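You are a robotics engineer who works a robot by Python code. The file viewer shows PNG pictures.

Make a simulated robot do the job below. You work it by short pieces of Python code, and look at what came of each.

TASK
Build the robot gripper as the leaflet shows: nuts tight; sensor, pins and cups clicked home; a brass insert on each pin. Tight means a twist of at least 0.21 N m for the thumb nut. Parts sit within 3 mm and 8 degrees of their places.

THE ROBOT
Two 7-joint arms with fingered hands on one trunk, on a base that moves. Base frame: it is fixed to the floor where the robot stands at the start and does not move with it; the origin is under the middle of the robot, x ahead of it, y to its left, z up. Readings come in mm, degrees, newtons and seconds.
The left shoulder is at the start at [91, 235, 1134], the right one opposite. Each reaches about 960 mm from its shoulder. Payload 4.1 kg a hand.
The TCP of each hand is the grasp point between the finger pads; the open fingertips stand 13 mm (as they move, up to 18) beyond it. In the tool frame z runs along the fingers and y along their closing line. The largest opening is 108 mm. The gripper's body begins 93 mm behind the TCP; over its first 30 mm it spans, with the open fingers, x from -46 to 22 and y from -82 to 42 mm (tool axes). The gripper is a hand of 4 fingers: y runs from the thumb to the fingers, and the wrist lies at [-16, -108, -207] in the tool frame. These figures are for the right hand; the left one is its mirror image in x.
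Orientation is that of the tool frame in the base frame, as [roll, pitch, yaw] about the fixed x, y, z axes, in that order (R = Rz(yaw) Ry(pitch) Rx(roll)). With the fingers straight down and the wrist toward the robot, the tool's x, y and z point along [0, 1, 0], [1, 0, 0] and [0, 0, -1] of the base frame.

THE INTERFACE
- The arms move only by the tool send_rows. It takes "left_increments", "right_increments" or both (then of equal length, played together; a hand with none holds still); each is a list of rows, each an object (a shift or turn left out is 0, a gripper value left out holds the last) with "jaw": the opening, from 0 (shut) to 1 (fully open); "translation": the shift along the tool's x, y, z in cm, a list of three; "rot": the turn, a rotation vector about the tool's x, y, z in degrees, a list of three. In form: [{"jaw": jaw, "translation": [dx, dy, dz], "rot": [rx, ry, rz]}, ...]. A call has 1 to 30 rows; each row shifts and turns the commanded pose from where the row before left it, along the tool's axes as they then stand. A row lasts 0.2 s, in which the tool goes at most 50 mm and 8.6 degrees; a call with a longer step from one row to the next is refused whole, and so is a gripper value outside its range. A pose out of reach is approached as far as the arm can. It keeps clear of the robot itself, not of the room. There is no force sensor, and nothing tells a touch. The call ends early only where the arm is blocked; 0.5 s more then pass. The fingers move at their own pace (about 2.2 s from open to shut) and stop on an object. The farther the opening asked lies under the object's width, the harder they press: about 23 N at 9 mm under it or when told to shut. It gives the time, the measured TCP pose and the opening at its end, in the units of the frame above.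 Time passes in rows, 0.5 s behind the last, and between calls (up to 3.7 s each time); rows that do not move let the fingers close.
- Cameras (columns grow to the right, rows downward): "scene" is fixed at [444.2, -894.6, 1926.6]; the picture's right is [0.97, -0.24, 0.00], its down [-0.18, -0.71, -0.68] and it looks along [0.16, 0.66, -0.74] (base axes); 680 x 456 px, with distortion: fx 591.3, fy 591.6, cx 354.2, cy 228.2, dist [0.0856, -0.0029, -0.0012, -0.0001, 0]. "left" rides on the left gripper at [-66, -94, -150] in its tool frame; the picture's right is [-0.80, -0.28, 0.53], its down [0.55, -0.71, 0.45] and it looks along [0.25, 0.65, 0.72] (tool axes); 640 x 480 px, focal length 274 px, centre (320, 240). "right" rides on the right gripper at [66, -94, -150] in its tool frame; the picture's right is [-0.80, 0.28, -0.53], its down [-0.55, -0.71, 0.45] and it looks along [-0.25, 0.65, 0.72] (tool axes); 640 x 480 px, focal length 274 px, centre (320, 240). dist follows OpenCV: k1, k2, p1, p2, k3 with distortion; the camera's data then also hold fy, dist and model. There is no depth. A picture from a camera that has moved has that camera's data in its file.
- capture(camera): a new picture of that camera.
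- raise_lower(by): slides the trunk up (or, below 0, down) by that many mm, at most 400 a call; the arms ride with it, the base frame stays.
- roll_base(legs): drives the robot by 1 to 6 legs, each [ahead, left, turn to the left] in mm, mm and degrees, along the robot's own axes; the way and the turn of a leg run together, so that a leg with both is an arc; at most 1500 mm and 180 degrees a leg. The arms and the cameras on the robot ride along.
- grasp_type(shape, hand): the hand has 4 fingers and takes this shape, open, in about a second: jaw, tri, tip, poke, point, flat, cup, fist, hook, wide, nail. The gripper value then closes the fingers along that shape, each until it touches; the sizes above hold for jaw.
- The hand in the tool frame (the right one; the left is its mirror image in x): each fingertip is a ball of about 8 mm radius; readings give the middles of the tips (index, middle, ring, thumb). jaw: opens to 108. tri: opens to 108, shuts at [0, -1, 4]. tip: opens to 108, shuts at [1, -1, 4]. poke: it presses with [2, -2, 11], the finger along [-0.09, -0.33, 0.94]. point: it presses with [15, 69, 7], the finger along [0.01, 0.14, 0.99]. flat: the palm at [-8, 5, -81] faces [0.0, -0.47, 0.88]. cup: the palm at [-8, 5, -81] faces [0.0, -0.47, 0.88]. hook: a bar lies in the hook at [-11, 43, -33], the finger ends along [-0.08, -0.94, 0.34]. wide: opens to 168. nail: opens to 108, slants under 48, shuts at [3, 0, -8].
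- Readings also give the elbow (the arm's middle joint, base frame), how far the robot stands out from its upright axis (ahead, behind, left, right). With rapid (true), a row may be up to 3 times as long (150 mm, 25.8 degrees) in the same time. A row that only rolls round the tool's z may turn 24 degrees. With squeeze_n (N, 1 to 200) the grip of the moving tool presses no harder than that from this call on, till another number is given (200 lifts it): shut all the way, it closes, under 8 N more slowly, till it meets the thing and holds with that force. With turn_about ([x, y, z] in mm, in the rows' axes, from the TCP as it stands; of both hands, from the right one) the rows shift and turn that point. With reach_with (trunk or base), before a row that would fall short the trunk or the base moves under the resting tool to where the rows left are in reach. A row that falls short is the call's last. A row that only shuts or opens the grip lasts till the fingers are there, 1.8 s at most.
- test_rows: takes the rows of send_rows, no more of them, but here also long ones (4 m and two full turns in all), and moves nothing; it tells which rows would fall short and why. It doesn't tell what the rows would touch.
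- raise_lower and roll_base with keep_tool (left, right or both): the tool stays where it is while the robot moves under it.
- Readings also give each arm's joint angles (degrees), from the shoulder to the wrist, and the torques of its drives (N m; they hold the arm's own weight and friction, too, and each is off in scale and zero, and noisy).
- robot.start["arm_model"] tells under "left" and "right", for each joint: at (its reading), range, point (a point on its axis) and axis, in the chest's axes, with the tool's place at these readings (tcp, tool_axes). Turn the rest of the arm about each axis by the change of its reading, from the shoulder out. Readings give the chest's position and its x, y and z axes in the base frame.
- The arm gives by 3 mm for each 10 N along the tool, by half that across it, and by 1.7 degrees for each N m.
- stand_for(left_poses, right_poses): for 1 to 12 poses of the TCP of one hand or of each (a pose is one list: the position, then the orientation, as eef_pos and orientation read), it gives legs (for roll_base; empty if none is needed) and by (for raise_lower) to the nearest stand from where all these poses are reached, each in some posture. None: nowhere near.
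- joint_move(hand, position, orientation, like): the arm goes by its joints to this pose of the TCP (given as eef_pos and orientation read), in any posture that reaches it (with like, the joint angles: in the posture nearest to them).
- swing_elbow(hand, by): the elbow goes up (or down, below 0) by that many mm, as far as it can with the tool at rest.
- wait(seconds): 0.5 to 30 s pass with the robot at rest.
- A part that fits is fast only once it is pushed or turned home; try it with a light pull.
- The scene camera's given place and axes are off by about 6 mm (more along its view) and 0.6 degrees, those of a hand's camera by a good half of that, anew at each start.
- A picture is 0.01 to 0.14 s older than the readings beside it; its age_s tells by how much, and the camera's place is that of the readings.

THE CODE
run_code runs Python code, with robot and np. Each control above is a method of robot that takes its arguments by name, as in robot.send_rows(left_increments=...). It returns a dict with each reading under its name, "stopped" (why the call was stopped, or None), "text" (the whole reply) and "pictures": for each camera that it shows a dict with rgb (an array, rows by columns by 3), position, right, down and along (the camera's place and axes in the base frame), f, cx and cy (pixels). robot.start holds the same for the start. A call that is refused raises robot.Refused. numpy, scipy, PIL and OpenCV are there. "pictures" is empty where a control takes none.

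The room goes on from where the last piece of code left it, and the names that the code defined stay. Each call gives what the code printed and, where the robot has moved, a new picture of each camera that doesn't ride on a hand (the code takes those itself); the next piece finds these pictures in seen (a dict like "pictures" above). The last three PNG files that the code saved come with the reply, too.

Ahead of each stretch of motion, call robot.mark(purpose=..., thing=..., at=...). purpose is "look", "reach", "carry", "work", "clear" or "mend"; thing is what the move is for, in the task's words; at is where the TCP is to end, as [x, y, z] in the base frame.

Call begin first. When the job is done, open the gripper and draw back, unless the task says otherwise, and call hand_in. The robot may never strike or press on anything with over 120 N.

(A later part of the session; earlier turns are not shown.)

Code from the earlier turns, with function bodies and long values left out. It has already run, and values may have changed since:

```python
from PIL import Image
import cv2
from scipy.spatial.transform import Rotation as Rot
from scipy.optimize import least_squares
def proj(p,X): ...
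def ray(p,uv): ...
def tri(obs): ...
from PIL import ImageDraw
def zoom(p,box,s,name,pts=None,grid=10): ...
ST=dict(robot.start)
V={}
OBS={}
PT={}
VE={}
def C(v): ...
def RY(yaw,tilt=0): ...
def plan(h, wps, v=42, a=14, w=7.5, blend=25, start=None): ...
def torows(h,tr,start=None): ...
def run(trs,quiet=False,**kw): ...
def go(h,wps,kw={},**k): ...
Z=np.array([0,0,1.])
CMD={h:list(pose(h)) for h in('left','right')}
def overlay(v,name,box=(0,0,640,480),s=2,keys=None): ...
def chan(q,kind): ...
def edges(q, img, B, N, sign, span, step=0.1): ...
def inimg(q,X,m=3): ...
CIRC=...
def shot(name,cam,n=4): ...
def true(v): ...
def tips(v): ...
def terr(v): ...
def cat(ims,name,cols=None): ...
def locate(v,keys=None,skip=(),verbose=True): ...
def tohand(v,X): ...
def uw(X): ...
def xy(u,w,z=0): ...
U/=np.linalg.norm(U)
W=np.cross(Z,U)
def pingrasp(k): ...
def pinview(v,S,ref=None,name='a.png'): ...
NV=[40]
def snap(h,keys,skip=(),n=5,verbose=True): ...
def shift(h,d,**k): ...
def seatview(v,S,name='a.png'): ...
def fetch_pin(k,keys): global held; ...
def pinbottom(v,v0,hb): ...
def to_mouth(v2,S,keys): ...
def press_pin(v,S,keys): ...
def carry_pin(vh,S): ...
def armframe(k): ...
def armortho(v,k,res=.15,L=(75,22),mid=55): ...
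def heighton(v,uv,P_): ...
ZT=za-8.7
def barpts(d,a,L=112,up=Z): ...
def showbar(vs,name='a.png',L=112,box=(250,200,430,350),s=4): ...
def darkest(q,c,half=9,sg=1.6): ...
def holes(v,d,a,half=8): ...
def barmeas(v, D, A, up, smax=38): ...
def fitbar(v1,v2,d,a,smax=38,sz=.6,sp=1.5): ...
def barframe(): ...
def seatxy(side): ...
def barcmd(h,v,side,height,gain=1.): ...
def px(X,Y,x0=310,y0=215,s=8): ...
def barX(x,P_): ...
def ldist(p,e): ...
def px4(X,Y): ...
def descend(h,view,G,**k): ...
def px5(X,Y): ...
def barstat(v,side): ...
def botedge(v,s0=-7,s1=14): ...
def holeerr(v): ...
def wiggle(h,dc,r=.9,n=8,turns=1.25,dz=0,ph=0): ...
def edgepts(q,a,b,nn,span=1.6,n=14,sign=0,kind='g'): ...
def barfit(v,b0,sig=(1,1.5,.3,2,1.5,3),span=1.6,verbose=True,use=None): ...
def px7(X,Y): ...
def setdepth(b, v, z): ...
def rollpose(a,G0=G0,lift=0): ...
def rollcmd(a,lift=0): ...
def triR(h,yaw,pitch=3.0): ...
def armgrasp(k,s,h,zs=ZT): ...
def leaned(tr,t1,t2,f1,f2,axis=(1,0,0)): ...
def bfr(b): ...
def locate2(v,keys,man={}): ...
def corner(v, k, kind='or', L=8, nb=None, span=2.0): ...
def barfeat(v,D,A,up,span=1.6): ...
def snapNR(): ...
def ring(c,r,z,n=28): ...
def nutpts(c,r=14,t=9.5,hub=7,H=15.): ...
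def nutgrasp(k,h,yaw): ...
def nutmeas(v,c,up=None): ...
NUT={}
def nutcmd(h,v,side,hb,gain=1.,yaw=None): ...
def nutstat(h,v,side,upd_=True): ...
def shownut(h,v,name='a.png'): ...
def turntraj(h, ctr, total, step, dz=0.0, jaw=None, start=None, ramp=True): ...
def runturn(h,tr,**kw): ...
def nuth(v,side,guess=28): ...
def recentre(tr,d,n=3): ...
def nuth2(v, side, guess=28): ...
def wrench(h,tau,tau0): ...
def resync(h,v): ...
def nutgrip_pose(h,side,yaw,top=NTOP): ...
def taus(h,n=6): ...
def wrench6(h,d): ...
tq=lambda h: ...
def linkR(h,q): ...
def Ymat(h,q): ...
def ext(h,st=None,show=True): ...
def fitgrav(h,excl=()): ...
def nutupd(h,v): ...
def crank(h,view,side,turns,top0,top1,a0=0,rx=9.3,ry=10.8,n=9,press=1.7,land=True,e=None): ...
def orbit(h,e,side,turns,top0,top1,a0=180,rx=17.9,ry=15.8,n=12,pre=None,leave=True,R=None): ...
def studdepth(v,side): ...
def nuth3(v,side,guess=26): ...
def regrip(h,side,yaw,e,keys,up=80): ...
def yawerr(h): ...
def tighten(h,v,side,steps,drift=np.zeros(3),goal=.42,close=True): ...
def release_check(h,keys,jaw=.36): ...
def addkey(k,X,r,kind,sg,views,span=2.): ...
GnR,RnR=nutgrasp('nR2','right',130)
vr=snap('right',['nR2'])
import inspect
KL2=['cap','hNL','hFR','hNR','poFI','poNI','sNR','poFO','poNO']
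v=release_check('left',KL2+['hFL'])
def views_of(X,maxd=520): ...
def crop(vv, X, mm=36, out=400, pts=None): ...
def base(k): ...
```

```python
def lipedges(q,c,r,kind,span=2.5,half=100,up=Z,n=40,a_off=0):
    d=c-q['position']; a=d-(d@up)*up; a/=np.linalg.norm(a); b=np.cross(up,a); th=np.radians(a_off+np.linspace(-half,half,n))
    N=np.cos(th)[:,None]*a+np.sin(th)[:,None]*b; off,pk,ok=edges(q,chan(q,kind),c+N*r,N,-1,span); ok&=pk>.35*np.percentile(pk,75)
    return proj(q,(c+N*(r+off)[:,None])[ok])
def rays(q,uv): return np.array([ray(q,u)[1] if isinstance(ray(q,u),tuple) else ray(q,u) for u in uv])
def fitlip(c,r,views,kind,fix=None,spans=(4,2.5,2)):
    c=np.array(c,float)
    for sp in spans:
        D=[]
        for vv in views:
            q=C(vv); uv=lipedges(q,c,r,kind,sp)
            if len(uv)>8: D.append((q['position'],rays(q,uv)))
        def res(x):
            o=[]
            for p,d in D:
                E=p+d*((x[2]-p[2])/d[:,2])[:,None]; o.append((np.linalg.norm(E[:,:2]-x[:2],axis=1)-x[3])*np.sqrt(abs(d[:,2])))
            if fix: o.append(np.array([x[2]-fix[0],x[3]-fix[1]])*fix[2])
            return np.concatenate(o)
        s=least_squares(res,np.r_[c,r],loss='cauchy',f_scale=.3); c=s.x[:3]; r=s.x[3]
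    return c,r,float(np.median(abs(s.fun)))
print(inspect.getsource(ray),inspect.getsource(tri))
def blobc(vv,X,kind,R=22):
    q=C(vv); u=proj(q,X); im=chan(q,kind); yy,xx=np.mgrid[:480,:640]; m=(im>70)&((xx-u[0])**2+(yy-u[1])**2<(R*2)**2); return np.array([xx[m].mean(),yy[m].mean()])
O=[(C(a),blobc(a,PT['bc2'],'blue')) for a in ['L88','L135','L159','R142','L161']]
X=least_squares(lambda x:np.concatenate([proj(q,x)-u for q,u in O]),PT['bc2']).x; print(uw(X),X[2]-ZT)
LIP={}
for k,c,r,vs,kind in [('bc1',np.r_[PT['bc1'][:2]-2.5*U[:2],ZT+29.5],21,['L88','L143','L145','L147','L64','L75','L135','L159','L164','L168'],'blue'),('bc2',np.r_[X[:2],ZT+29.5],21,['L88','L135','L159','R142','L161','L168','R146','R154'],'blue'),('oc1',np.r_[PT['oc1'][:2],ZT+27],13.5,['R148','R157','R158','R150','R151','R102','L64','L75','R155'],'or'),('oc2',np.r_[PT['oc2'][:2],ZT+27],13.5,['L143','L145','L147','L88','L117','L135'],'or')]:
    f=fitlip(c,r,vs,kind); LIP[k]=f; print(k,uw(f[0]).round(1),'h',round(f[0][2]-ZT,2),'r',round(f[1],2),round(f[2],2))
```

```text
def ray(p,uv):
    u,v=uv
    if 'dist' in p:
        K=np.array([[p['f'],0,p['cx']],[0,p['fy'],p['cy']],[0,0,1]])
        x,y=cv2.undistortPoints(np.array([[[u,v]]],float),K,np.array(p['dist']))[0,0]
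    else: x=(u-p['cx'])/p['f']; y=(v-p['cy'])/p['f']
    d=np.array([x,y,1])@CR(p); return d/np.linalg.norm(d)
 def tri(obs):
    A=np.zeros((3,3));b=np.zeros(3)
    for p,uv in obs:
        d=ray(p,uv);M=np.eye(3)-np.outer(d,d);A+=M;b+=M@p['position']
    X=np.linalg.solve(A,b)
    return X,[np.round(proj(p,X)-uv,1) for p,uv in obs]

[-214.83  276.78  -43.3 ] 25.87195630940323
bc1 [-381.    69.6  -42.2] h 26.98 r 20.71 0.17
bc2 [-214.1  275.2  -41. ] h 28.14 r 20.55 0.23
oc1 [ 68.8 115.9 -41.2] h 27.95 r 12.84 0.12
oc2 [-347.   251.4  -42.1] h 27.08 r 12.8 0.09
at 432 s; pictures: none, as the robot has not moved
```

```python
CUP={'b':[(9,0),(9,12),(17,16.5),(20.5,28),(1.7,22.5)],'o':[(7.8,0),(7.8,12),(10.5,16.5),(12.7,28),(1.7,22.5)]}
def cuppts(kind,top,up=Z,n=24):
    a=np.cross(up,[1,0,0]); a/=np.linalg.norm(a); b=np.cross(up,a); th=np.linspace(0,2*np.pi,n,endpoint=False); H=CUP[kind][3][1]
    return np.concatenate([top+(z-H)*up+r*(np.cos(th)[:,None]*a+np.sin(th)[:,None]*b) for r,z in CUP[kind]])
ims=[]
for a,k,mm in [('L88','bc1',28),('L88','bc2',28),('L159','bc2',28),('L145','oc2',22),('L88','oc2',22),('R148','oc1',22)]:
    c,r,_=LIP[k]; f=fitlip(c,r,[a],'blue' if k[0]=='b' else 'or',fix=(ZT+28,r,np.array([30,1.])))
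    ims.append(crop(a,f[0]-[0,0,13],mm,500,cuppts(k[0],f[0])))
cat(ims,'a.png',3)
```

```text
at 432 s; pictures: a.png
```

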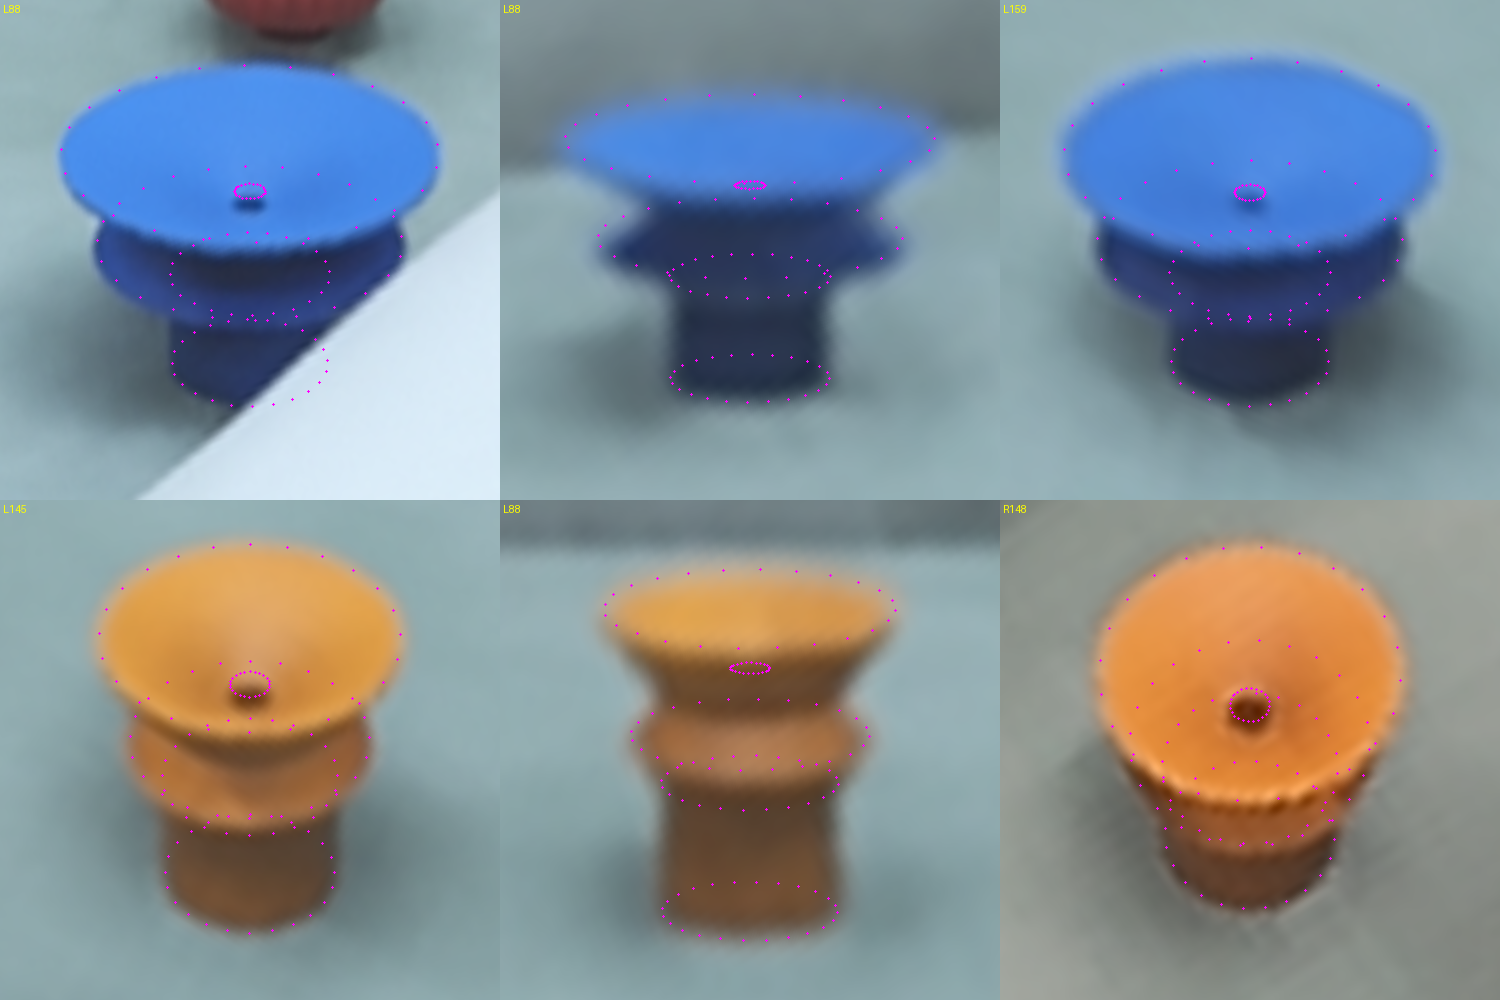

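```python
CUP={'b':[(9,0),(9,12),(17.3,16),(21,28),(1.7,21)],'o':[(8,0),(8,12),(10.8,16),(13,28),(1.7,21)]}
for k in LIP: PT['L'+k]=np.r_[LIP[k][0][:2],ZT+28]
def cupgrasp(k,h,yaw):
    Rn=RY(yaw,-1.8); return PT['L'+k]-Rn@[1. if h=='left' else -1.,0.,-5.2],Rn
GcL,RcL=cupgrasp('bc2','left',115); cl=CMD['left'][0].copy()
trL=plan('left',[(cl+[0,0,80],None,.42),(np.r_[GcL[:2]-50*W[:2],955],RcL,.6),(GcL+[0,0,45]-[-.5,1.5,1],None,.6)],v=38,a=12,blend=34)
print(len(trL),robot.test_rows(left_increments=torows('left',trL))['text'][:200],[uw(x[0]).round().tolist() for x in trL])
c=GnR-terr(vr)-[0,0,.8]; c0=CMD['right'][0]
trR=plan('right',[(np.r_[c[:2],c0[2]-8],),(c,)],v=12,a=8,blend=4); print(len(trR),terr(vr),c-c0)
```

```text
16 every row is in reach
left fingertips at the last pose, as now bent (base frame): [[809.0, 353.0, 865.0], [802.0, 370.0, 865.0], [760.0, 370.0, 928.0], [754.0, 340.0, 865.0]] [[-81.0, -39.0, 35.0], [-81.0, -39.0, 58.0], [-82.0, -36.0, 88.0], [-92.0, -16.0, 101.0], [-108.0, 16.0, 100.0], [-125.0, 49.0, 97.0], [-141.0, 81.0, 95.0], [-157.0, 114.0, 93.0], [-174.0, 147.0, 90.0], [-190.0, 179.0, 88.0], [-205.0, 211.0, 84.0], [-212.0, 236.0, 66.0], [-212.0, 253.0, 37.0], [-212.0, 265.0, 16.0], [-212.0, 272.0, 3.0], [-212.0, 275.0, -2.0]]
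5 [0.47 3.47 0.88] [  0.53  -2.47 -41.68]
at 432 s; pictures: scene
```

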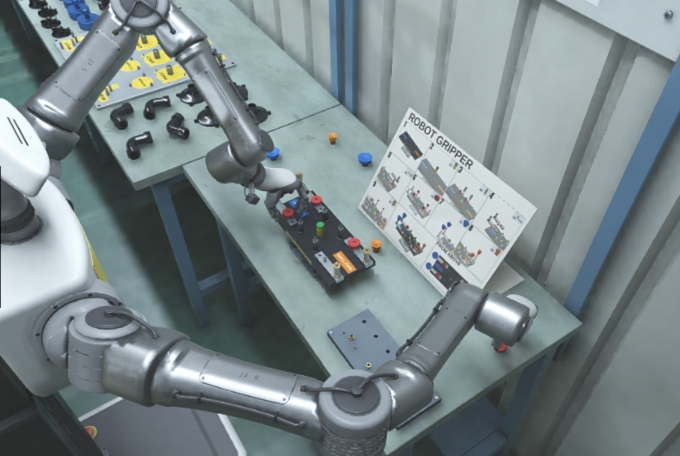

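```python
robot.mark(purpose='reach',thing='last thumb nut (right hand); first blue cup (left hand)',at=[float(x) for x in GnR])
run({'left':trL,'right':trR})
vr=snap('right',['nR2']); print('nut in hand',tohand(vr,PT['nR2']),'tips z',tips(vr)[:,2]-ZT,ext('right'))
def raw(h,n=5):
    v='%s%d'%(h[0].upper(),NV[0]); NV[0]+=1; shot(v,h,n); return v
vl=raw('left'); f=fitlip(PT['Lbc2'],21,[vl],'blue',fix=(ZT+28,21,np.array([30,.01]))); print(f,uw(f[0]),terr(vl)); f2=fitlip(PT['Lbc2'],21,[vl],'blue',fix=(ZT+28,21,np.array([.01,30]))); print(f2)
cat([zoom(C(vr),(260,230,380,350),5,None),zoom(C(vl),(260,220,420,380),4,None,proj(C(vl),cuppts('b',f[0])))],'a.png'); Image.fromarray(V[vl]['rgb']).save('b.png'); print(ST['left_joint angles'])
```

```text
left t 435.8 pos [780.2 350.5 866.8] ori [178.5, 0.3, 115.0] w 64.7 err [-0.85  1.18 -0.91] [-0.4   0.15 -0.  ]
right t 435.8 pos [ 913.1 -300.6  814.8] ori [178.3, -0.4, 130.0] w 42.7 err [0.3  2.92 0.58] [0.24 0.33 0.  ]
R173 located (1, 0.01) ['nR2'] true-cmd [0.62 3.34 0.37] [ 0.18  0.33 -0.06]
nut in hand [-0.29  0.14 -1.29] tips z [ 9.86 11.07 73.4   9.21] [ 0.02 -0.15  0.09 -0.07]
(array([780.01, 351.85, 828.9 ]), np.float64(20.771771183055176), 0.04503986503307135) [-214.26  275.35  -41.18] [ 0.04  1.15 -0.64]
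(array([780.68, 352.98, 826.97]), np.float64(20.99998774418707), 0.04533290172106078)
[93.1, 36.8, -114.8, 41.6, -72.5, 36.0, -148.6]
at 436 s; pictures: scene, a.png, b.png
```

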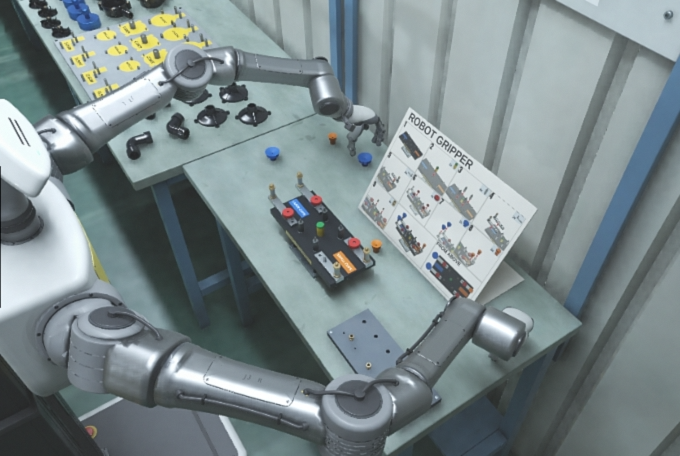

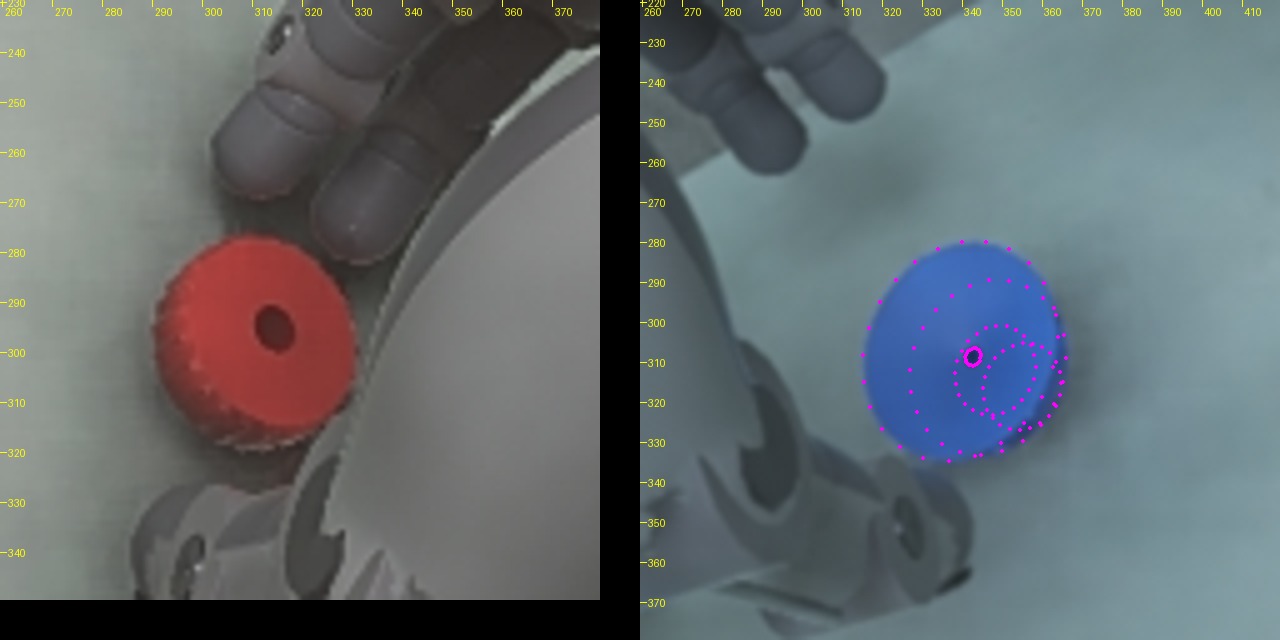

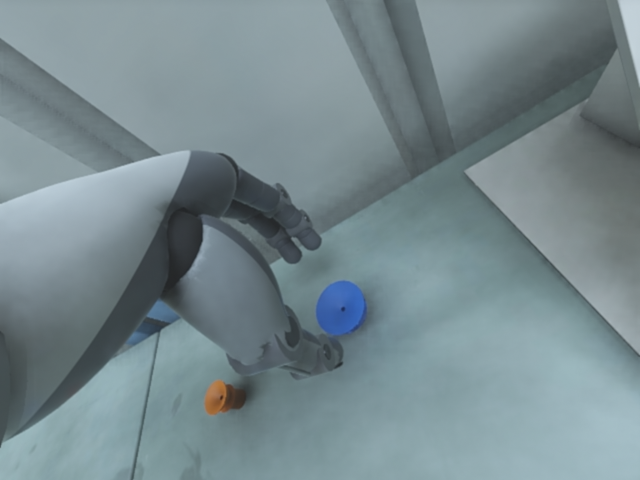

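```python
PT['Lbc2']=f[0].copy(); GcL,RcL=cupgrasp('bc2','left',115)
c=GcL-terr(vl); c0=CMD['left'][0]
trL=plan('left',[(np.r_[c[:2],c0[2]-8],None,.55),(c,None,.53)],v=10,a=6,blend=4); print(len(trL))
trR=[(CMD['right'][0],CMD['right'][1],0.)]*max(7,len(trL))
run({'left':trL,'right':trR},squeeze_n=14)
print(ST['right_fingertips'],ST['left_fingertips'])
vr=raw('right'); t_,Rt=true('R173'); VE[vr]=np.r_[t_-V[vr]['tcp'],np.degrees(Rot.from_matrix(Rt@V[vr]['Rt'].T).as_rotvec())]
f=nutmeas(vr,PT['nR2']); NUT['right']=dict(c=tohand(vr,f[0]),up=true(vr)[1].T@Z); print(NUT['right'],f[1:])
vl=raw('left'); f=fitlip(PT['Lbc2'],20.8,[vl],'blue',fix=(ZT+28,21,np.array([30,.01]))); print(f,'in hand',tohand(vl,f[0]),terr(vl),'tips',tips(vl)-f[0])
cat([zoom(C(vr),(260,230,380,350),5,None),zoom(C(vl),(250,220,370,340),5,None,proj(C(vl),cuppts('b',f[0])))],'a.png')
```

```text
6
left t 438.4 pos [780.7 349.5 826. ] ori [178.4, 0.3, 115.0] w 57.5 err [ 0.16 -0.37  1.65] [-0.36  0.05 -0.  ]
right t 438.4 pos [ 913.1 -300.6  814.7] ori [178.3, -0.4, 130.0] w 18.5 err [0.3  2.92 0.48] [0.24 0.33 0.  ]
[[8.8, 15.3, 4.9], [-9.4, 14.9, 4.2], [-26.7, -4.5, -71.3], [-1.1, -20.2, 3.1]] [[-8.9, 35.6, 4.4], [9.7, 36.9, 3.6], [28.1, -7.1, -60.7], [3.1, -36.9, 2.7]]
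{'c': array([-0.13, -0.85, -1.32]), 'up': array([ 0.01,  0.03, -1.  ])} (np.float64(3.1195173376925074), 0.03937981886949249, np.float64(1.0))
(array([781.53, 352.32, 828.9 ]), np.float64(19.821209358362246), 0.15116835715919125) in hand [ 2.28  1.9  -3.09] [ 0.33 -0.39  1.42] tips [[ 35.48   4.12  -6.42]
 [ 28.8   21.53  -5.7 ]
 [-20.73  19.22  57.16]
 [-35.34 -15.57  -6.94]]
at 438 s; pictures: scene, a.png
```

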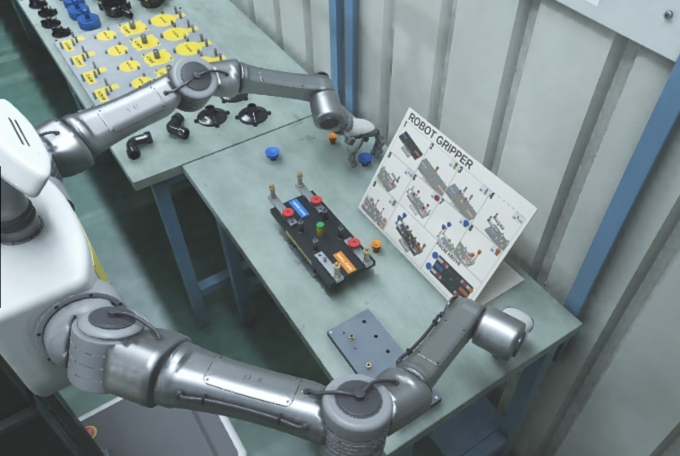

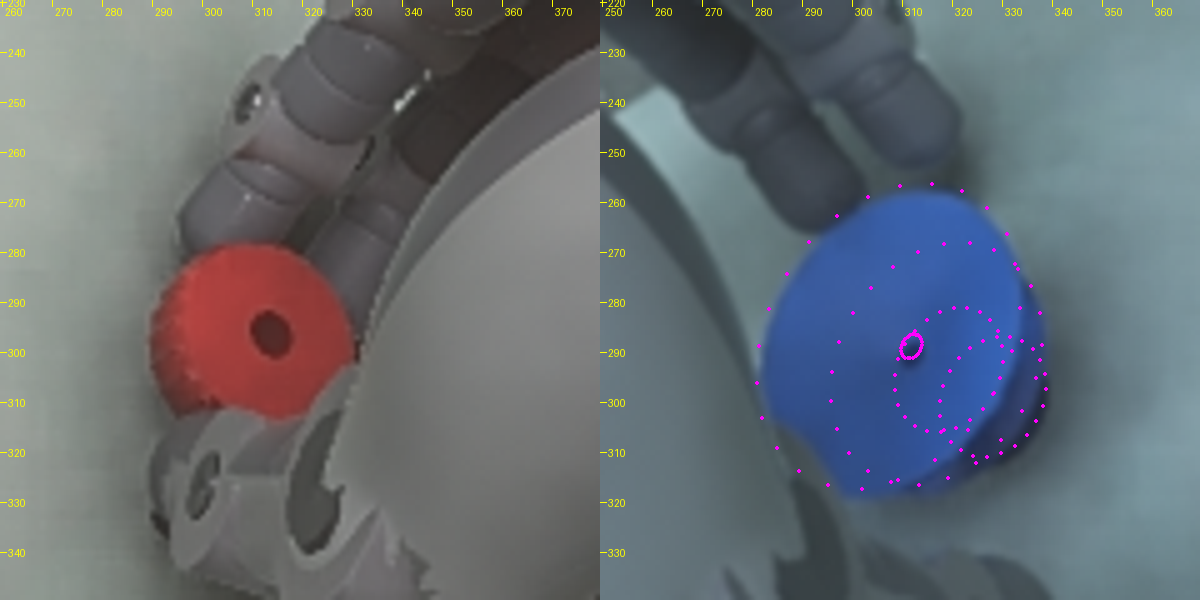

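```python
from scipy.ndimage import gaussian_filter
def frame_of(up,d):
    a=d-(d@up)*up; a/=np.linalg.norm(a); return a,np.cross(up,a)
def cupobs(q,kind,top,up,span=2.,arcs=None):
    # returns list of (ring index, pixel) ; angles measured from the far direction
    a,b=frame_of(up,top-q['position']); H=28; col=chan(q,'blue' if kind=='b' else 'or'); g=chan(q,'g'); out=[]
    def do(i,a0,a1,n,img,sg,sp,thr):
        r,z=CUP[kind][i]; th=np.radians(np.linspace(a0,a1,n)); N=np.cos(th)[:,None]*a+np.sin(th)[:,None]*b; B=top+(z-H)*up+N*r
        off,pk,ok=edges(q,img,B,N,sg,sp); ok&=pk>thr*np.percentile(pk,75)
        for P in (B+N*off[:,None])[ok]: out.append((i,proj(q,P)))
    arcs=arcs or {}
    for a0,a1 in arcs.get('lip',[(-100,100)]): do(3,a0,a1,int(abs(a1-a0)/4),col,-1,span,.35)
    for a0,a1 in arcs.get('near',[(140,220)]): do(3,a0,a1,int(abs(a1-a0)/4),g,-1,min(span,1.6),.35)
    for a0,a1 in arcs.get('stem',[]): do(0,a0,a1,int(abs(a1-a0)/8),col if kind=='o' else g,-1 if kind=='o' else 1,span,.35)
    return out
def holepx(q,X,half=4):
    u=proj(q,X); g=chan(q,'g'); d=gaussian_filter(g,3.)-gaussian_filter(g,.9); x0,y0=np.round(u).astype(int)
    w=d[y0-half:y0+half+1,x0-half:x0+half+1]; j,i=np.unravel_index(w.argmax(),w.shape); x0+=i-half; y0+=j-half
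    w=d[y0-3:y0+4,x0-3:x0+4]; w=np.clip(w-.35*w.max(),0,None); yy,xx=np.mgrid[-3:4,-3:4]; return np.array([x0+(w*xx).sum()/w.sum(),y0+(w*yy).sum()/w.sum()])
RL={'b':20.8,'o':12.9}; HD={'b':7.,'o':7.}
def cupfit(v,kind,top,up=Z,arcs=None,sz=1.,stilt=3.,spans=(2.5,1.6),hole=True,freeR=False):
    q=C(v); top0=np.array(top,float); up0=np.array(up,float); top=top0.copy(); up=up0.copy(); e1=np.cross(W,up0); e2=np.cross(up0,e1)
    def unp(x): u=up0+np.radians(x[3])*e1+np.radians(x[4])*e2; return x[:3],u/np.linalg.norm(u)
    x=np.r_[top,0,0,RL[kind],HD[kind]]
    for sp in spans:
        O=cupobs(q,kind,top,up,sp,arcs); D=np.array([ray(q,u) for _,u in O]); I=np.array([i for i,_ in O]); hp=holepx(q,top-HD[kind]*up)
        def res(x):
            t,u=unp(x); zz=np.array([CUP[kind][i][1]-28 for i in I]); rr=np.where(I==3,x[5],CUP[kind][0][0]); cc=t+zz[:,None]*u
            E=q['position']+D*(((cc-q['position'])@u)/(D@u))[:,None]; r=(np.linalg.norm(E-cc,axis=1)-rr)/.15
            hr=(proj(q,t-x[6]*u)-hp)/.08*hole
            return np.r_[r,hr,(x[2]-top0[2])/sz,x[3:5]/stilt,(x[5]-RL[kind])/(1 if freeR else .01),(x[6]-HD[kind])/(2 if freeR else .01)]
        def loss(z):
            rho=np.array([np.log1p(z),1/(1+z),-1/(1+z)**2]); rho[0,len(O):]=z[len(O):]; rho[1,len(O):]=1; rho[2,len(O):]=0; return rho
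        s=least_squares(res,x,loss=loss); x=s.x; top,up=unp(x)
    rr=res(x); return dict(top=top.copy(),up=up,R=x[5],hd=x[6],res=float(np.median(abs(rr[:len(O)]))*.15),hres=rr[len(O):len(O)+2]*.08,O=O,hp=hp,r=rr[:len(O)]*.15)
def showcup(v,kind,f,name=None,s=7,half=50):
    q=C(v); u=proj(q,f['top']-8*f['up']); box=(u[0]-half,u[1]-half,u[0]+half,u[1]+half); im=zoom(q,box,s,None,proj(q,cuppts(kind,f['top'],f['up']))); d=ImageDraw.Draw(im); x0,y0=int(box[0]),int(box[1])
    for (_,p),r in zip(f['O'],f['r']): X,Y=(p[0]-x0+.5)*s,(p[1]-y0+.5)*s; d.ellipse([X-1.5,Y-1.5,X+1.5,Y+1.5],fill=(0,255,0) if abs(r)<.3 else (255,255,0))
    if name: im.save(name)
    return im
def pcup(f): print('top',uw(f['top']).round(2),'tilt',np.degrees([f['up']@U,f['up']@W]).round(1),'R',round(f['R'],2),'hd',round(f['hd'],2),'res',round(f['res'],2),f['hres'].round(2))
vh='L174'; print(vl)
fa=cupfit(vh,'b',PT['Lbc2'],sz=.01,stilt=.01,freeR=True,arcs=dict(lip=[(-110,110)],near=[(150,210)])); pcup(fa)
fb=cupfit(vl,'b',PT['Lbc2'],sz=.01,stilt=.01,freeR=True,arcs=dict(lip=[(-110,25)],near=[(140,220)])); pcup(fb)
cat([showcup(vh,'b',fa),showcup(vl,'b',fb)],'a.png')
```

```text
L176
top [-214.23  275.33  -41.18] tilt [ 0. -0.] R 20.8 hd 6.8 res 0.06 [-0.01  0.02]
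top [-214.29  275.6   -41.18] tilt [-0. -0.] R 20.92 hd 6.94 res 0.12 [ 0.06 -0.1 ]
at 438 s; pictures: a.png
```

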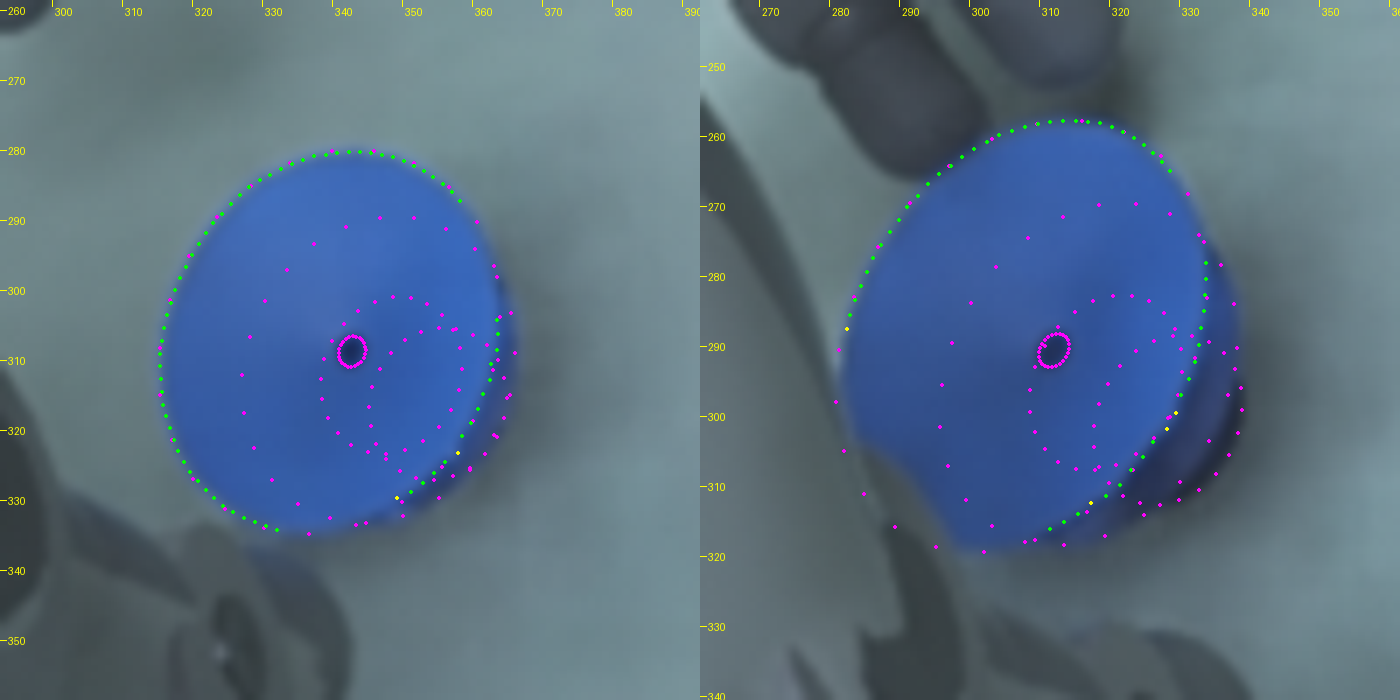

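```python
RL['b']=20.85; HD['b']=6.9
x=tohand(vl,fb['top']); print('cup in hand',x); cl,Rl=CMD['left']; d=Rl@(x-[1.,0.,-5.2]); print(d)
trL=[(cl+d*.6,Rl,.53),(cl+d,Rl,.53),(cl+d,Rl,.53)]+[(cl+d,Rl,0.)]*3
p,R=nutcmd('right',vr,'NR',28.5,yaw=30); p=p+(terr(vr)-[.3,1.7,.2]); cr=CMD['right'][0].copy()
trR=plan('right',[(np.r_[cr[:2],965]-20*U-25*W,None),(p+[0,0,56]+10*U-8*W,R),(p+[0,0,12],R),(p,R)],v=34,a=9,w=7,blend=30)
print(len(trR),robot.test_rows(right_increments=torows('right',trR))['text'][:30],[uw(x[0]).round().tolist() for x in trR])
robot.mark(purpose='carry',thing='thumb nut onto the near-right stud (right hand); left hand takes the blue cup',at=[float(x) for x in p])
run({'left':trL,'right':trR},squeeze_n=14); print(ST['left_fingertips'])
h='right'; KNR=['pbFI','pbFO','pbNO','pbNI','cap','hNR','hNL','hFR','hFL','tFL','poFI','poNI']
v=raw('right'); overlay(v,'b.png',s=2,keys=KNR)
vl2=raw('left'); fc=cupfit(vl2,'b',fb['top'],arcs=dict(lip=[(-105,25)],near=[(150,220)])); pcup(fc); print(tohand(vl2,fc['top']),true(vl2)[1].T@fc['up']); showcup(vl2,'b',fc,'a.png')
```

```text
cup in hand [ 2.5   0.57 -3.13]
[-0.06  1.63 -2.05]
22 every row is in reach
right fi [[446.0, 174.0, -47.0], [444.0, 171.0, -31.0], [440.0, 167.0, -5.0], [436.0, 162.0, 26.0], [432.0, 157.0, 58.0], [424.0, 149.0, 85.0], [403.0, 136.0, 95.0], [375.0, 120.0, 95.0], [347.0, 103.0, 96.0], [320.0, 86.0, 96.0], [292.0, 69.0, 96.0], [264.0, 53.0, 96.0], [236.0, 36.0, 97.0], [208.0, 19.0, 97.0], [180.0, 2.0, 97.0], [152.0, -14.0, 97.0], [124.0, -31.0, 98.0], [100.0, -44.0, 93.0], [91.0, -44.0, 75.0], [87.0, -41.0, 58.0], [86.0, -40.0, 46.0], [86.0, -40.0, 42.0]]
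left t 444.1 pos [780.8 351.1 822.6] ori [178.4, 0.3, 115.0] w 28.4 err [ 0.32 -0.4   0.3 ] [-0.36  0.05 -0.  ]
right t 444.1 pos [587.7 -35.6 911.9] ori [178.2, -0.1, 160.0] w 18.5 err [ 1.52  2.55 -0.19] [0.03 0.09 0.  ]
[[-9.3, 18.7, 4.7], [10.5, 21.0, 3.8], [27.6, -4.6, -70.3], [2.0, -25.1, 3.7]]
top [-214.73  272.59  -39.85] tilt [ 0.8 -3.1] R 20.85 hd 6.9 res 0.04 [ 0.08 -0.04]
[ 1.76 -2.77 -8.01] [-0.02 -0.02 -1.  ]
at 444 s; pictures: scene, b.png, a.png
```

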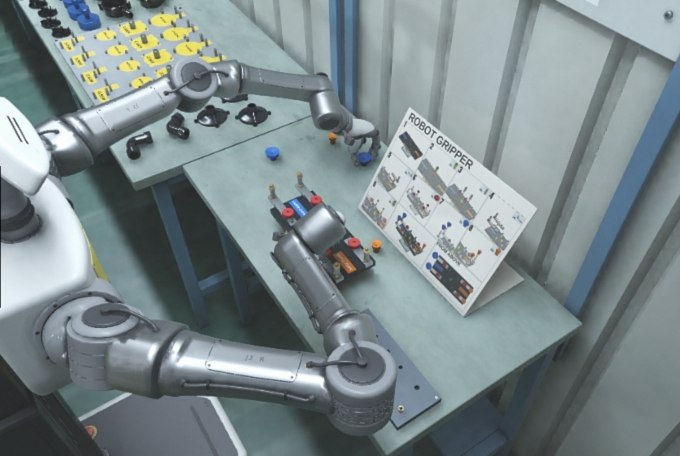

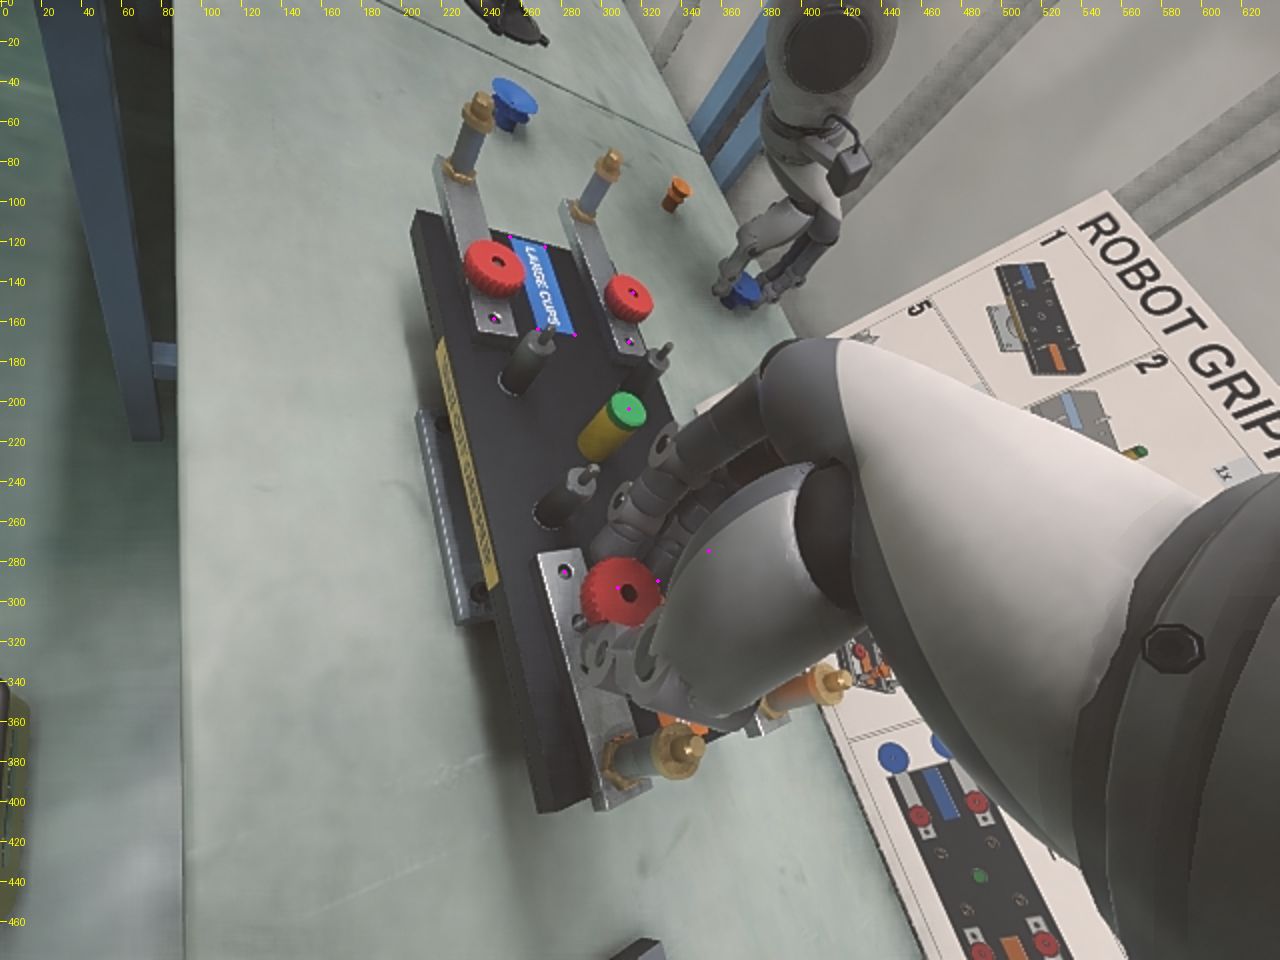

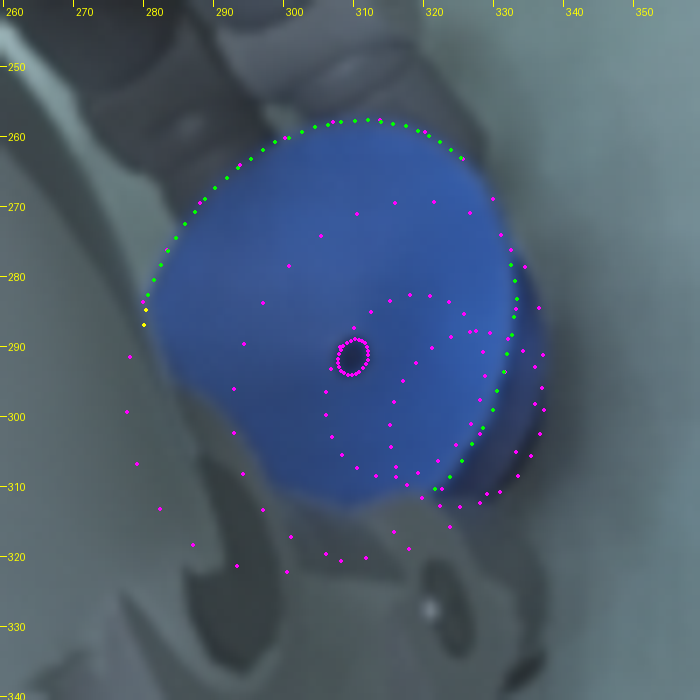

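```python
KNR=['pbFI','pbFO','pbNO','cap','hNR','hNL','hFL','tFL']
locate(v,KNR); nutstat(h,v,'NR'); nutupd(h,v); nutstat(h,v,'NR')
c,Rn=nutcmd(h,v,'NR',24.8,gain=.8)
go(h,[(c,Rn)],v=3,a=2)
v=snap(h,KNR); nutstat(h,v,'NR'); print(ext(h)); shownut(h,v,'a.png')
```

```text
R177 located (7, 0.17) ['cap', 'hFL', 'hNL', 'hNR', 'tFL', 'pbFI', 'pbFO'] true-cmd [1.35 2.69 0.07] [ 0.03  0.15 -0.01]
nut bottom [-0.56  1.38 28.37] hole seen off by [-0.1   0.12] tilt [-0.04 -0.22]
nut bottom [-0.65  1.49 28.37] hole seen off by [0. 0.] tilt [-0.04 -0.22]
right t 445.2 pos [586.3 -35.6 910.3] ori [178.2, -0.1, 160.0] w 18.5 err [1.02 3.44 1.78] [ 0.07 -0.13 -0.  ]
R179 located (6, 0.12) ['cap', 'hFL', 'hNL', 'hNR', 'tFL', 'pbFO'] true-cmd [1.17 2.83 1.27] [ 0.08 -0.19 -0.04]
nut bottom [-0.32  0.25 26.01] hole seen off by [0.04 0.02] tilt [-0.07 -0.34]
[-0.49 -0.03  0.2   0.07]
at 445 s; pictures: scene, a.png
```

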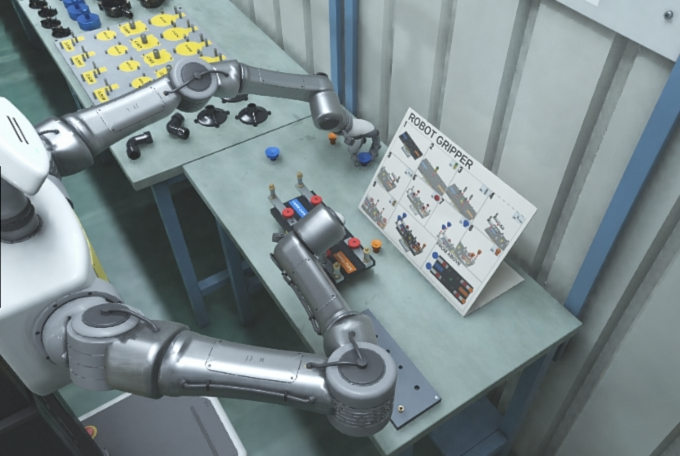

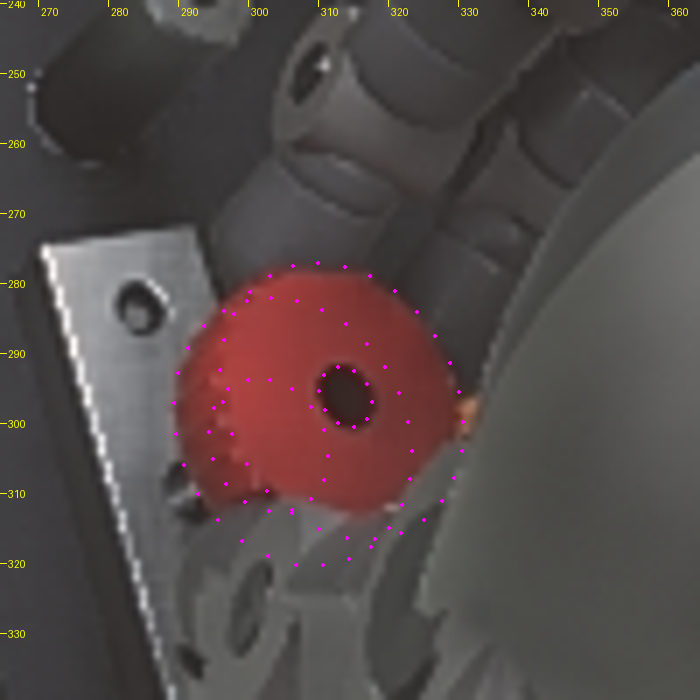

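```python
c,Rn=nutcmd(h,v,'NR',20.8,gain=.8); c0=CMD[h][0]
run({h:[(np.r_[c[:2],c0[2]-1],Rn,0.),(np.r_[c[:2],c0[2]-3.2],Rn,0.),(c,Rn,0.)]})
v=snap(h,KNR); nutstat(h,v,'NR'); print(ext(h)); shownut(h,v,'a.png'); print(ST['right_joint angles'])
```

```text
right t 446.3 pos [586.6 -38.2 903.6] ori [178.3, -0.7, 159.9] w 18.6 err [1.35 1.14 0.28] [ 0.23  0.12 -0.1 ]
R180 located (8, 0.17) ['cap', 'hFL', 'hNL', 'hNR', 'tFL', 'pbFI', 'pbFO', 'pbNO'] true-cmd [0.93 2.6  0.7 ] [ 0.19  0.15 -0.03]
nut bottom [ 0.01 -0.34 20.23] hole seen off by [ 0.01 -0.01] tilt [0.22 0.28]
[-0.   -0.46 -0.16  0.1 ]
[71.4, 63.7, -76.1, 131.6, 56.7, -50.3, 44.5]
at 446 s; pictures: scene, a.png
```

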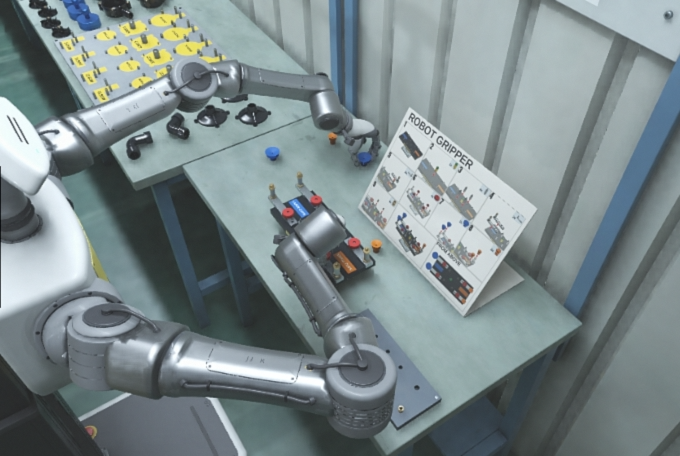

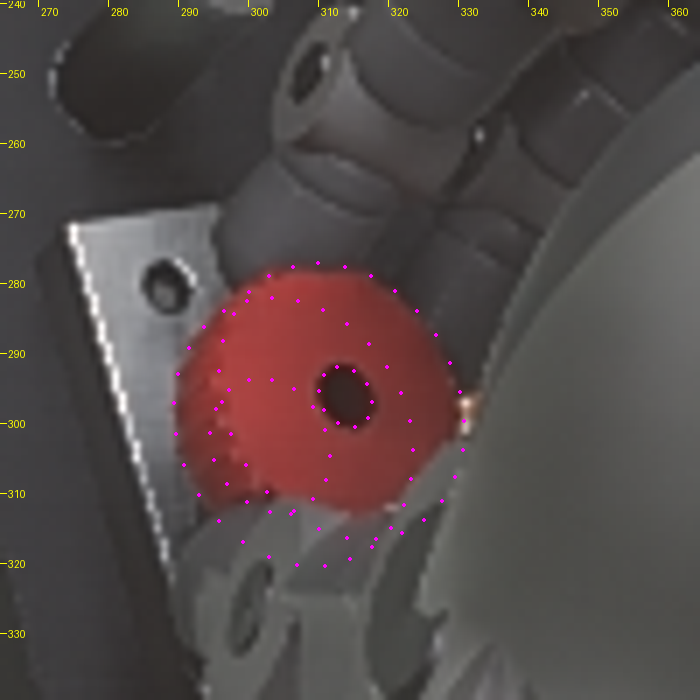

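```python
def yawof(R): return np.degrees(np.arctan2(R[1,0],R[0,0]))
def listterr(hh,near,rad=130):
    for vv in V:
        if V[vv]['cam']==hh and vv in VE and 'cmd' in V[vv] and np.linalg.norm((V[vv]['cmd'][0]-near)[:2])<rad and sum(a==vv for a,b in OBS)>=4:
            print(vv,uw(V[vv]['cmd'][0]).round(),round(yawof(V[vv]['cmd'][1])),terr(vv).round(1),np.round(V[vv]['st'][hh+'_joint angles']).astype(int).tolist())
listterr('right',seatxy('NR')[1],100)
```

```text
R6 [-1.  2. 41.] 110 [-0.1 -0.   0.3] [69, 34, -66, 121, 41, -101, 91]
R39 [35. 35. 35.] 110 [ 0.6 -1.3 -0.1] [73, 41, -72, 118, 44, -90, 90]
R40 [33. 36. 32.] 110 [ 1.2 -0.7 -0.4] [73, 41, -72, 118, 44, -90, 90]
R41 [34. 35. 22.] 110 [ 1.  -0.2  3.8] [73, 41, -73, 118, 43, -89, 91]
R42 [35. 35. 17.] 110 [ 1.3 -0.3  4.2] [73, 41, -73, 117, 43, -88, 91]
R43 [35. 35. 25.] 110 [ 1.5 -0.6 -2.2] [73, 41, -73, 118, 43, -89, 91]
R56 [ 33. -34.  36.] 110 [ 0.9 -2.1 -0.6] [73, 43, -74, 130, 44, -97, 100]
R57 [ 32. -34.  32.] 110 [ 0.9 -1.3 -0.3] [73, 42, -74, 130, 43, -96, 100]
R58 [ 34. -34.  17.] 110 [ 1.  -0.5  4.4] [72, 42, -75, 130, 41, -96, 100]
R59 [ 34. -34.  25.] 110 [ 0.8 -0.6 -2.3] [72, 42, -75, 130, 42, -96, 100]
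R102 [92. 41. 43.] 112 [ 0.6 -0.4 -0.5] [70, 50, -69, 123, 42, -84, 87]
R103 [92. 40. 36.] 112 [ 0.9 -1.  -0.1] [69, 50, -70, 123, 41, -84, 87]
R104 [91. 40. 32.] 112 [ 0.3 -1.1  0. ] [68, 50, -70, 123, 40, -84, 87]
R105 [91. 41. 19.] 112 [ 0.9 -0.7 -0.2] [67, 50, -71, 122, 39, -83, 87]
R106 [91. 40. 13.] 112 [ 0.2 -0.8  1. ] [67, 50, -72, 122, 38, -82, 88]
R111 [ 90. -38.  43.] 114 [ 1.4 -1.1 -1. ] [68, 53, -70, 137, 41, -91, 92]
R112 [ 90. -38.  40.] 110 [-0.1 -0.9 -0.5] [69, 51, -70, 137, 41, -96, 97]
R113 [ 90. -37.  36.] 111 [ 0.8 -1.4  0. ] [68, 52, -70, 137, 39, -94, 95]
R114 [ 90. -37.  32.] 111 [ 0.3 -1.6 -0.1] [67, 52, -71, 137, 39, -94, 95]
R115 [ 90. -37.  19.] 111 [ 1.1 -1.  -0.3] [66, 51, -72, 136, 36, -93, 95]
R116 [ 90. -38.  14.] 111 [ 1.3 -0.8  0.3] [66, 51, -72, 136, 36, -93, 95]
R142 [83. 38. 43.] 160 [-0.2  1.3  1. ] [67, 56, -63, 117, 67, -57, 28]
R144 [85. 39. 39.] 160 [0.  1.7 0.1] [68, 56, -64, 117, 66, -56, 29]
R146 [86. 39. 35.] 160 [0.4 1.8 0.2] [67, 56, -65, 117, 66, -55, 29]
R149 [83. 41. 64.] 110 [ 0.5  1.9 -0.4] [84, 52, -82, 123, 49, -80, 94]
R150 [98. 36. 39.] 110 [3.  3.4 2.9] [80, 54, -83, 123, 45, -78, 95]
R151 [113.  35.  27.] 110 [-0.4  1.5  0.8] [79, 56, -84, 124, 43, -77, 95]
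R152 [113.  35.  25.] 110 [0.9 1.3 1.3] [78, 56, -83, 124, 43, -77, 94]
R153 [111.  27.  25.] 110 [0.9 1.8 0.2] [78, 56, -84, 125, 43, -78, 95]
R154 [86. 38. 80.] 160 [0.7 3.1 0.1] [86, 62, -82, 118, 74, -45, 33]
R155 [87. 37. 25.] 160 [0.5 3.2 0.8] [80, 60, -83, 117, 66, -42, 35]
R156 [86. 39. 24.] 95 [0.6 4.7 0.6] [78, 46, -81, 120, 44, -91, 107]
R157 [87. 40. 24.] 80 [0.1 4.4 0.4] [78, 42, -79, 117, 48, -102, 119]
R177 [ 86. -40.  42.] 160 [1.3 2.7 0.1] [72, 64, -76, 132, 57, -51, 44]
R179 [ 86. -42.  38.] 160 [1.2 2.8 1.3] [72, 64, -76, 132, 57, -51, 45]
R180 [ 87. -42.  33.] 160 [0.9 2.6 0.7] [71, 64, -76, 132, 57, -50, 44]
at 446 s; pictures: none, as the robot has not moved
```

```python
cr=CMD[h][0].copy(); Rr=CMD[h][1].copy()
tr1=plan(h,[(cr+[0,0,-6.6]+.2*W,)],v=2.5,a=1.5)
ctr=tr1[-1][0]+Rr@NUT[h]['c']
tr2=turntraj(h,ctr,85,12,dz=-.2,start=(tr1[-1][0],Rr)); tr2=[(p_+np.array([0,.5,0])*(i+1)/len(tr2),R_,j) for i,(p_,R_,j) in enumerate(tr2)]
t=robot.test_rows(right_increments=torows(h,tr1+tr2))['text']; print(len(tr1+tr2),t[:200])
KNR2=['pbFI','pbFO','pbNO','pbNI','cap','hNR','hNL','hFL','tFL','hFR','poFI','poNI']
if t.startswith('every row'):
    robot.mark(purpose='work',thing='start the near-right thumb nut on its thread',at=[float(x) for x in tr2[-1][0]])
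    r=run({h:tr1+tr2}); print(r['stopped'],ext(h),ST['right_joint angles'])
    v=raw('right'); overlay(v,'b.png',s=2,keys=KNR2)
```

```text
13 every row is in reach
right fingertips at the last pose, as now bent (base frame): [[603.0, -31.0, 894.0], [599.0, -49.0, 894.0], [574.0, -62.0, 968.0], [567.0, -33.0, 894.0]]
right t 449.4 pos [586.2 -37.7 898.3] ori [178.3, -0.5, 75.2] w 18.5 err [0.11 1.84 1.78] [-0.05 -0.17  0.2 ]
None [-2.99  0.47 -1.27  0.15] [82.1, 43.3, -83.8, 131.0, 56.2, -109.1, 137.5]
at 449 s; pictures: scene, b.png
```

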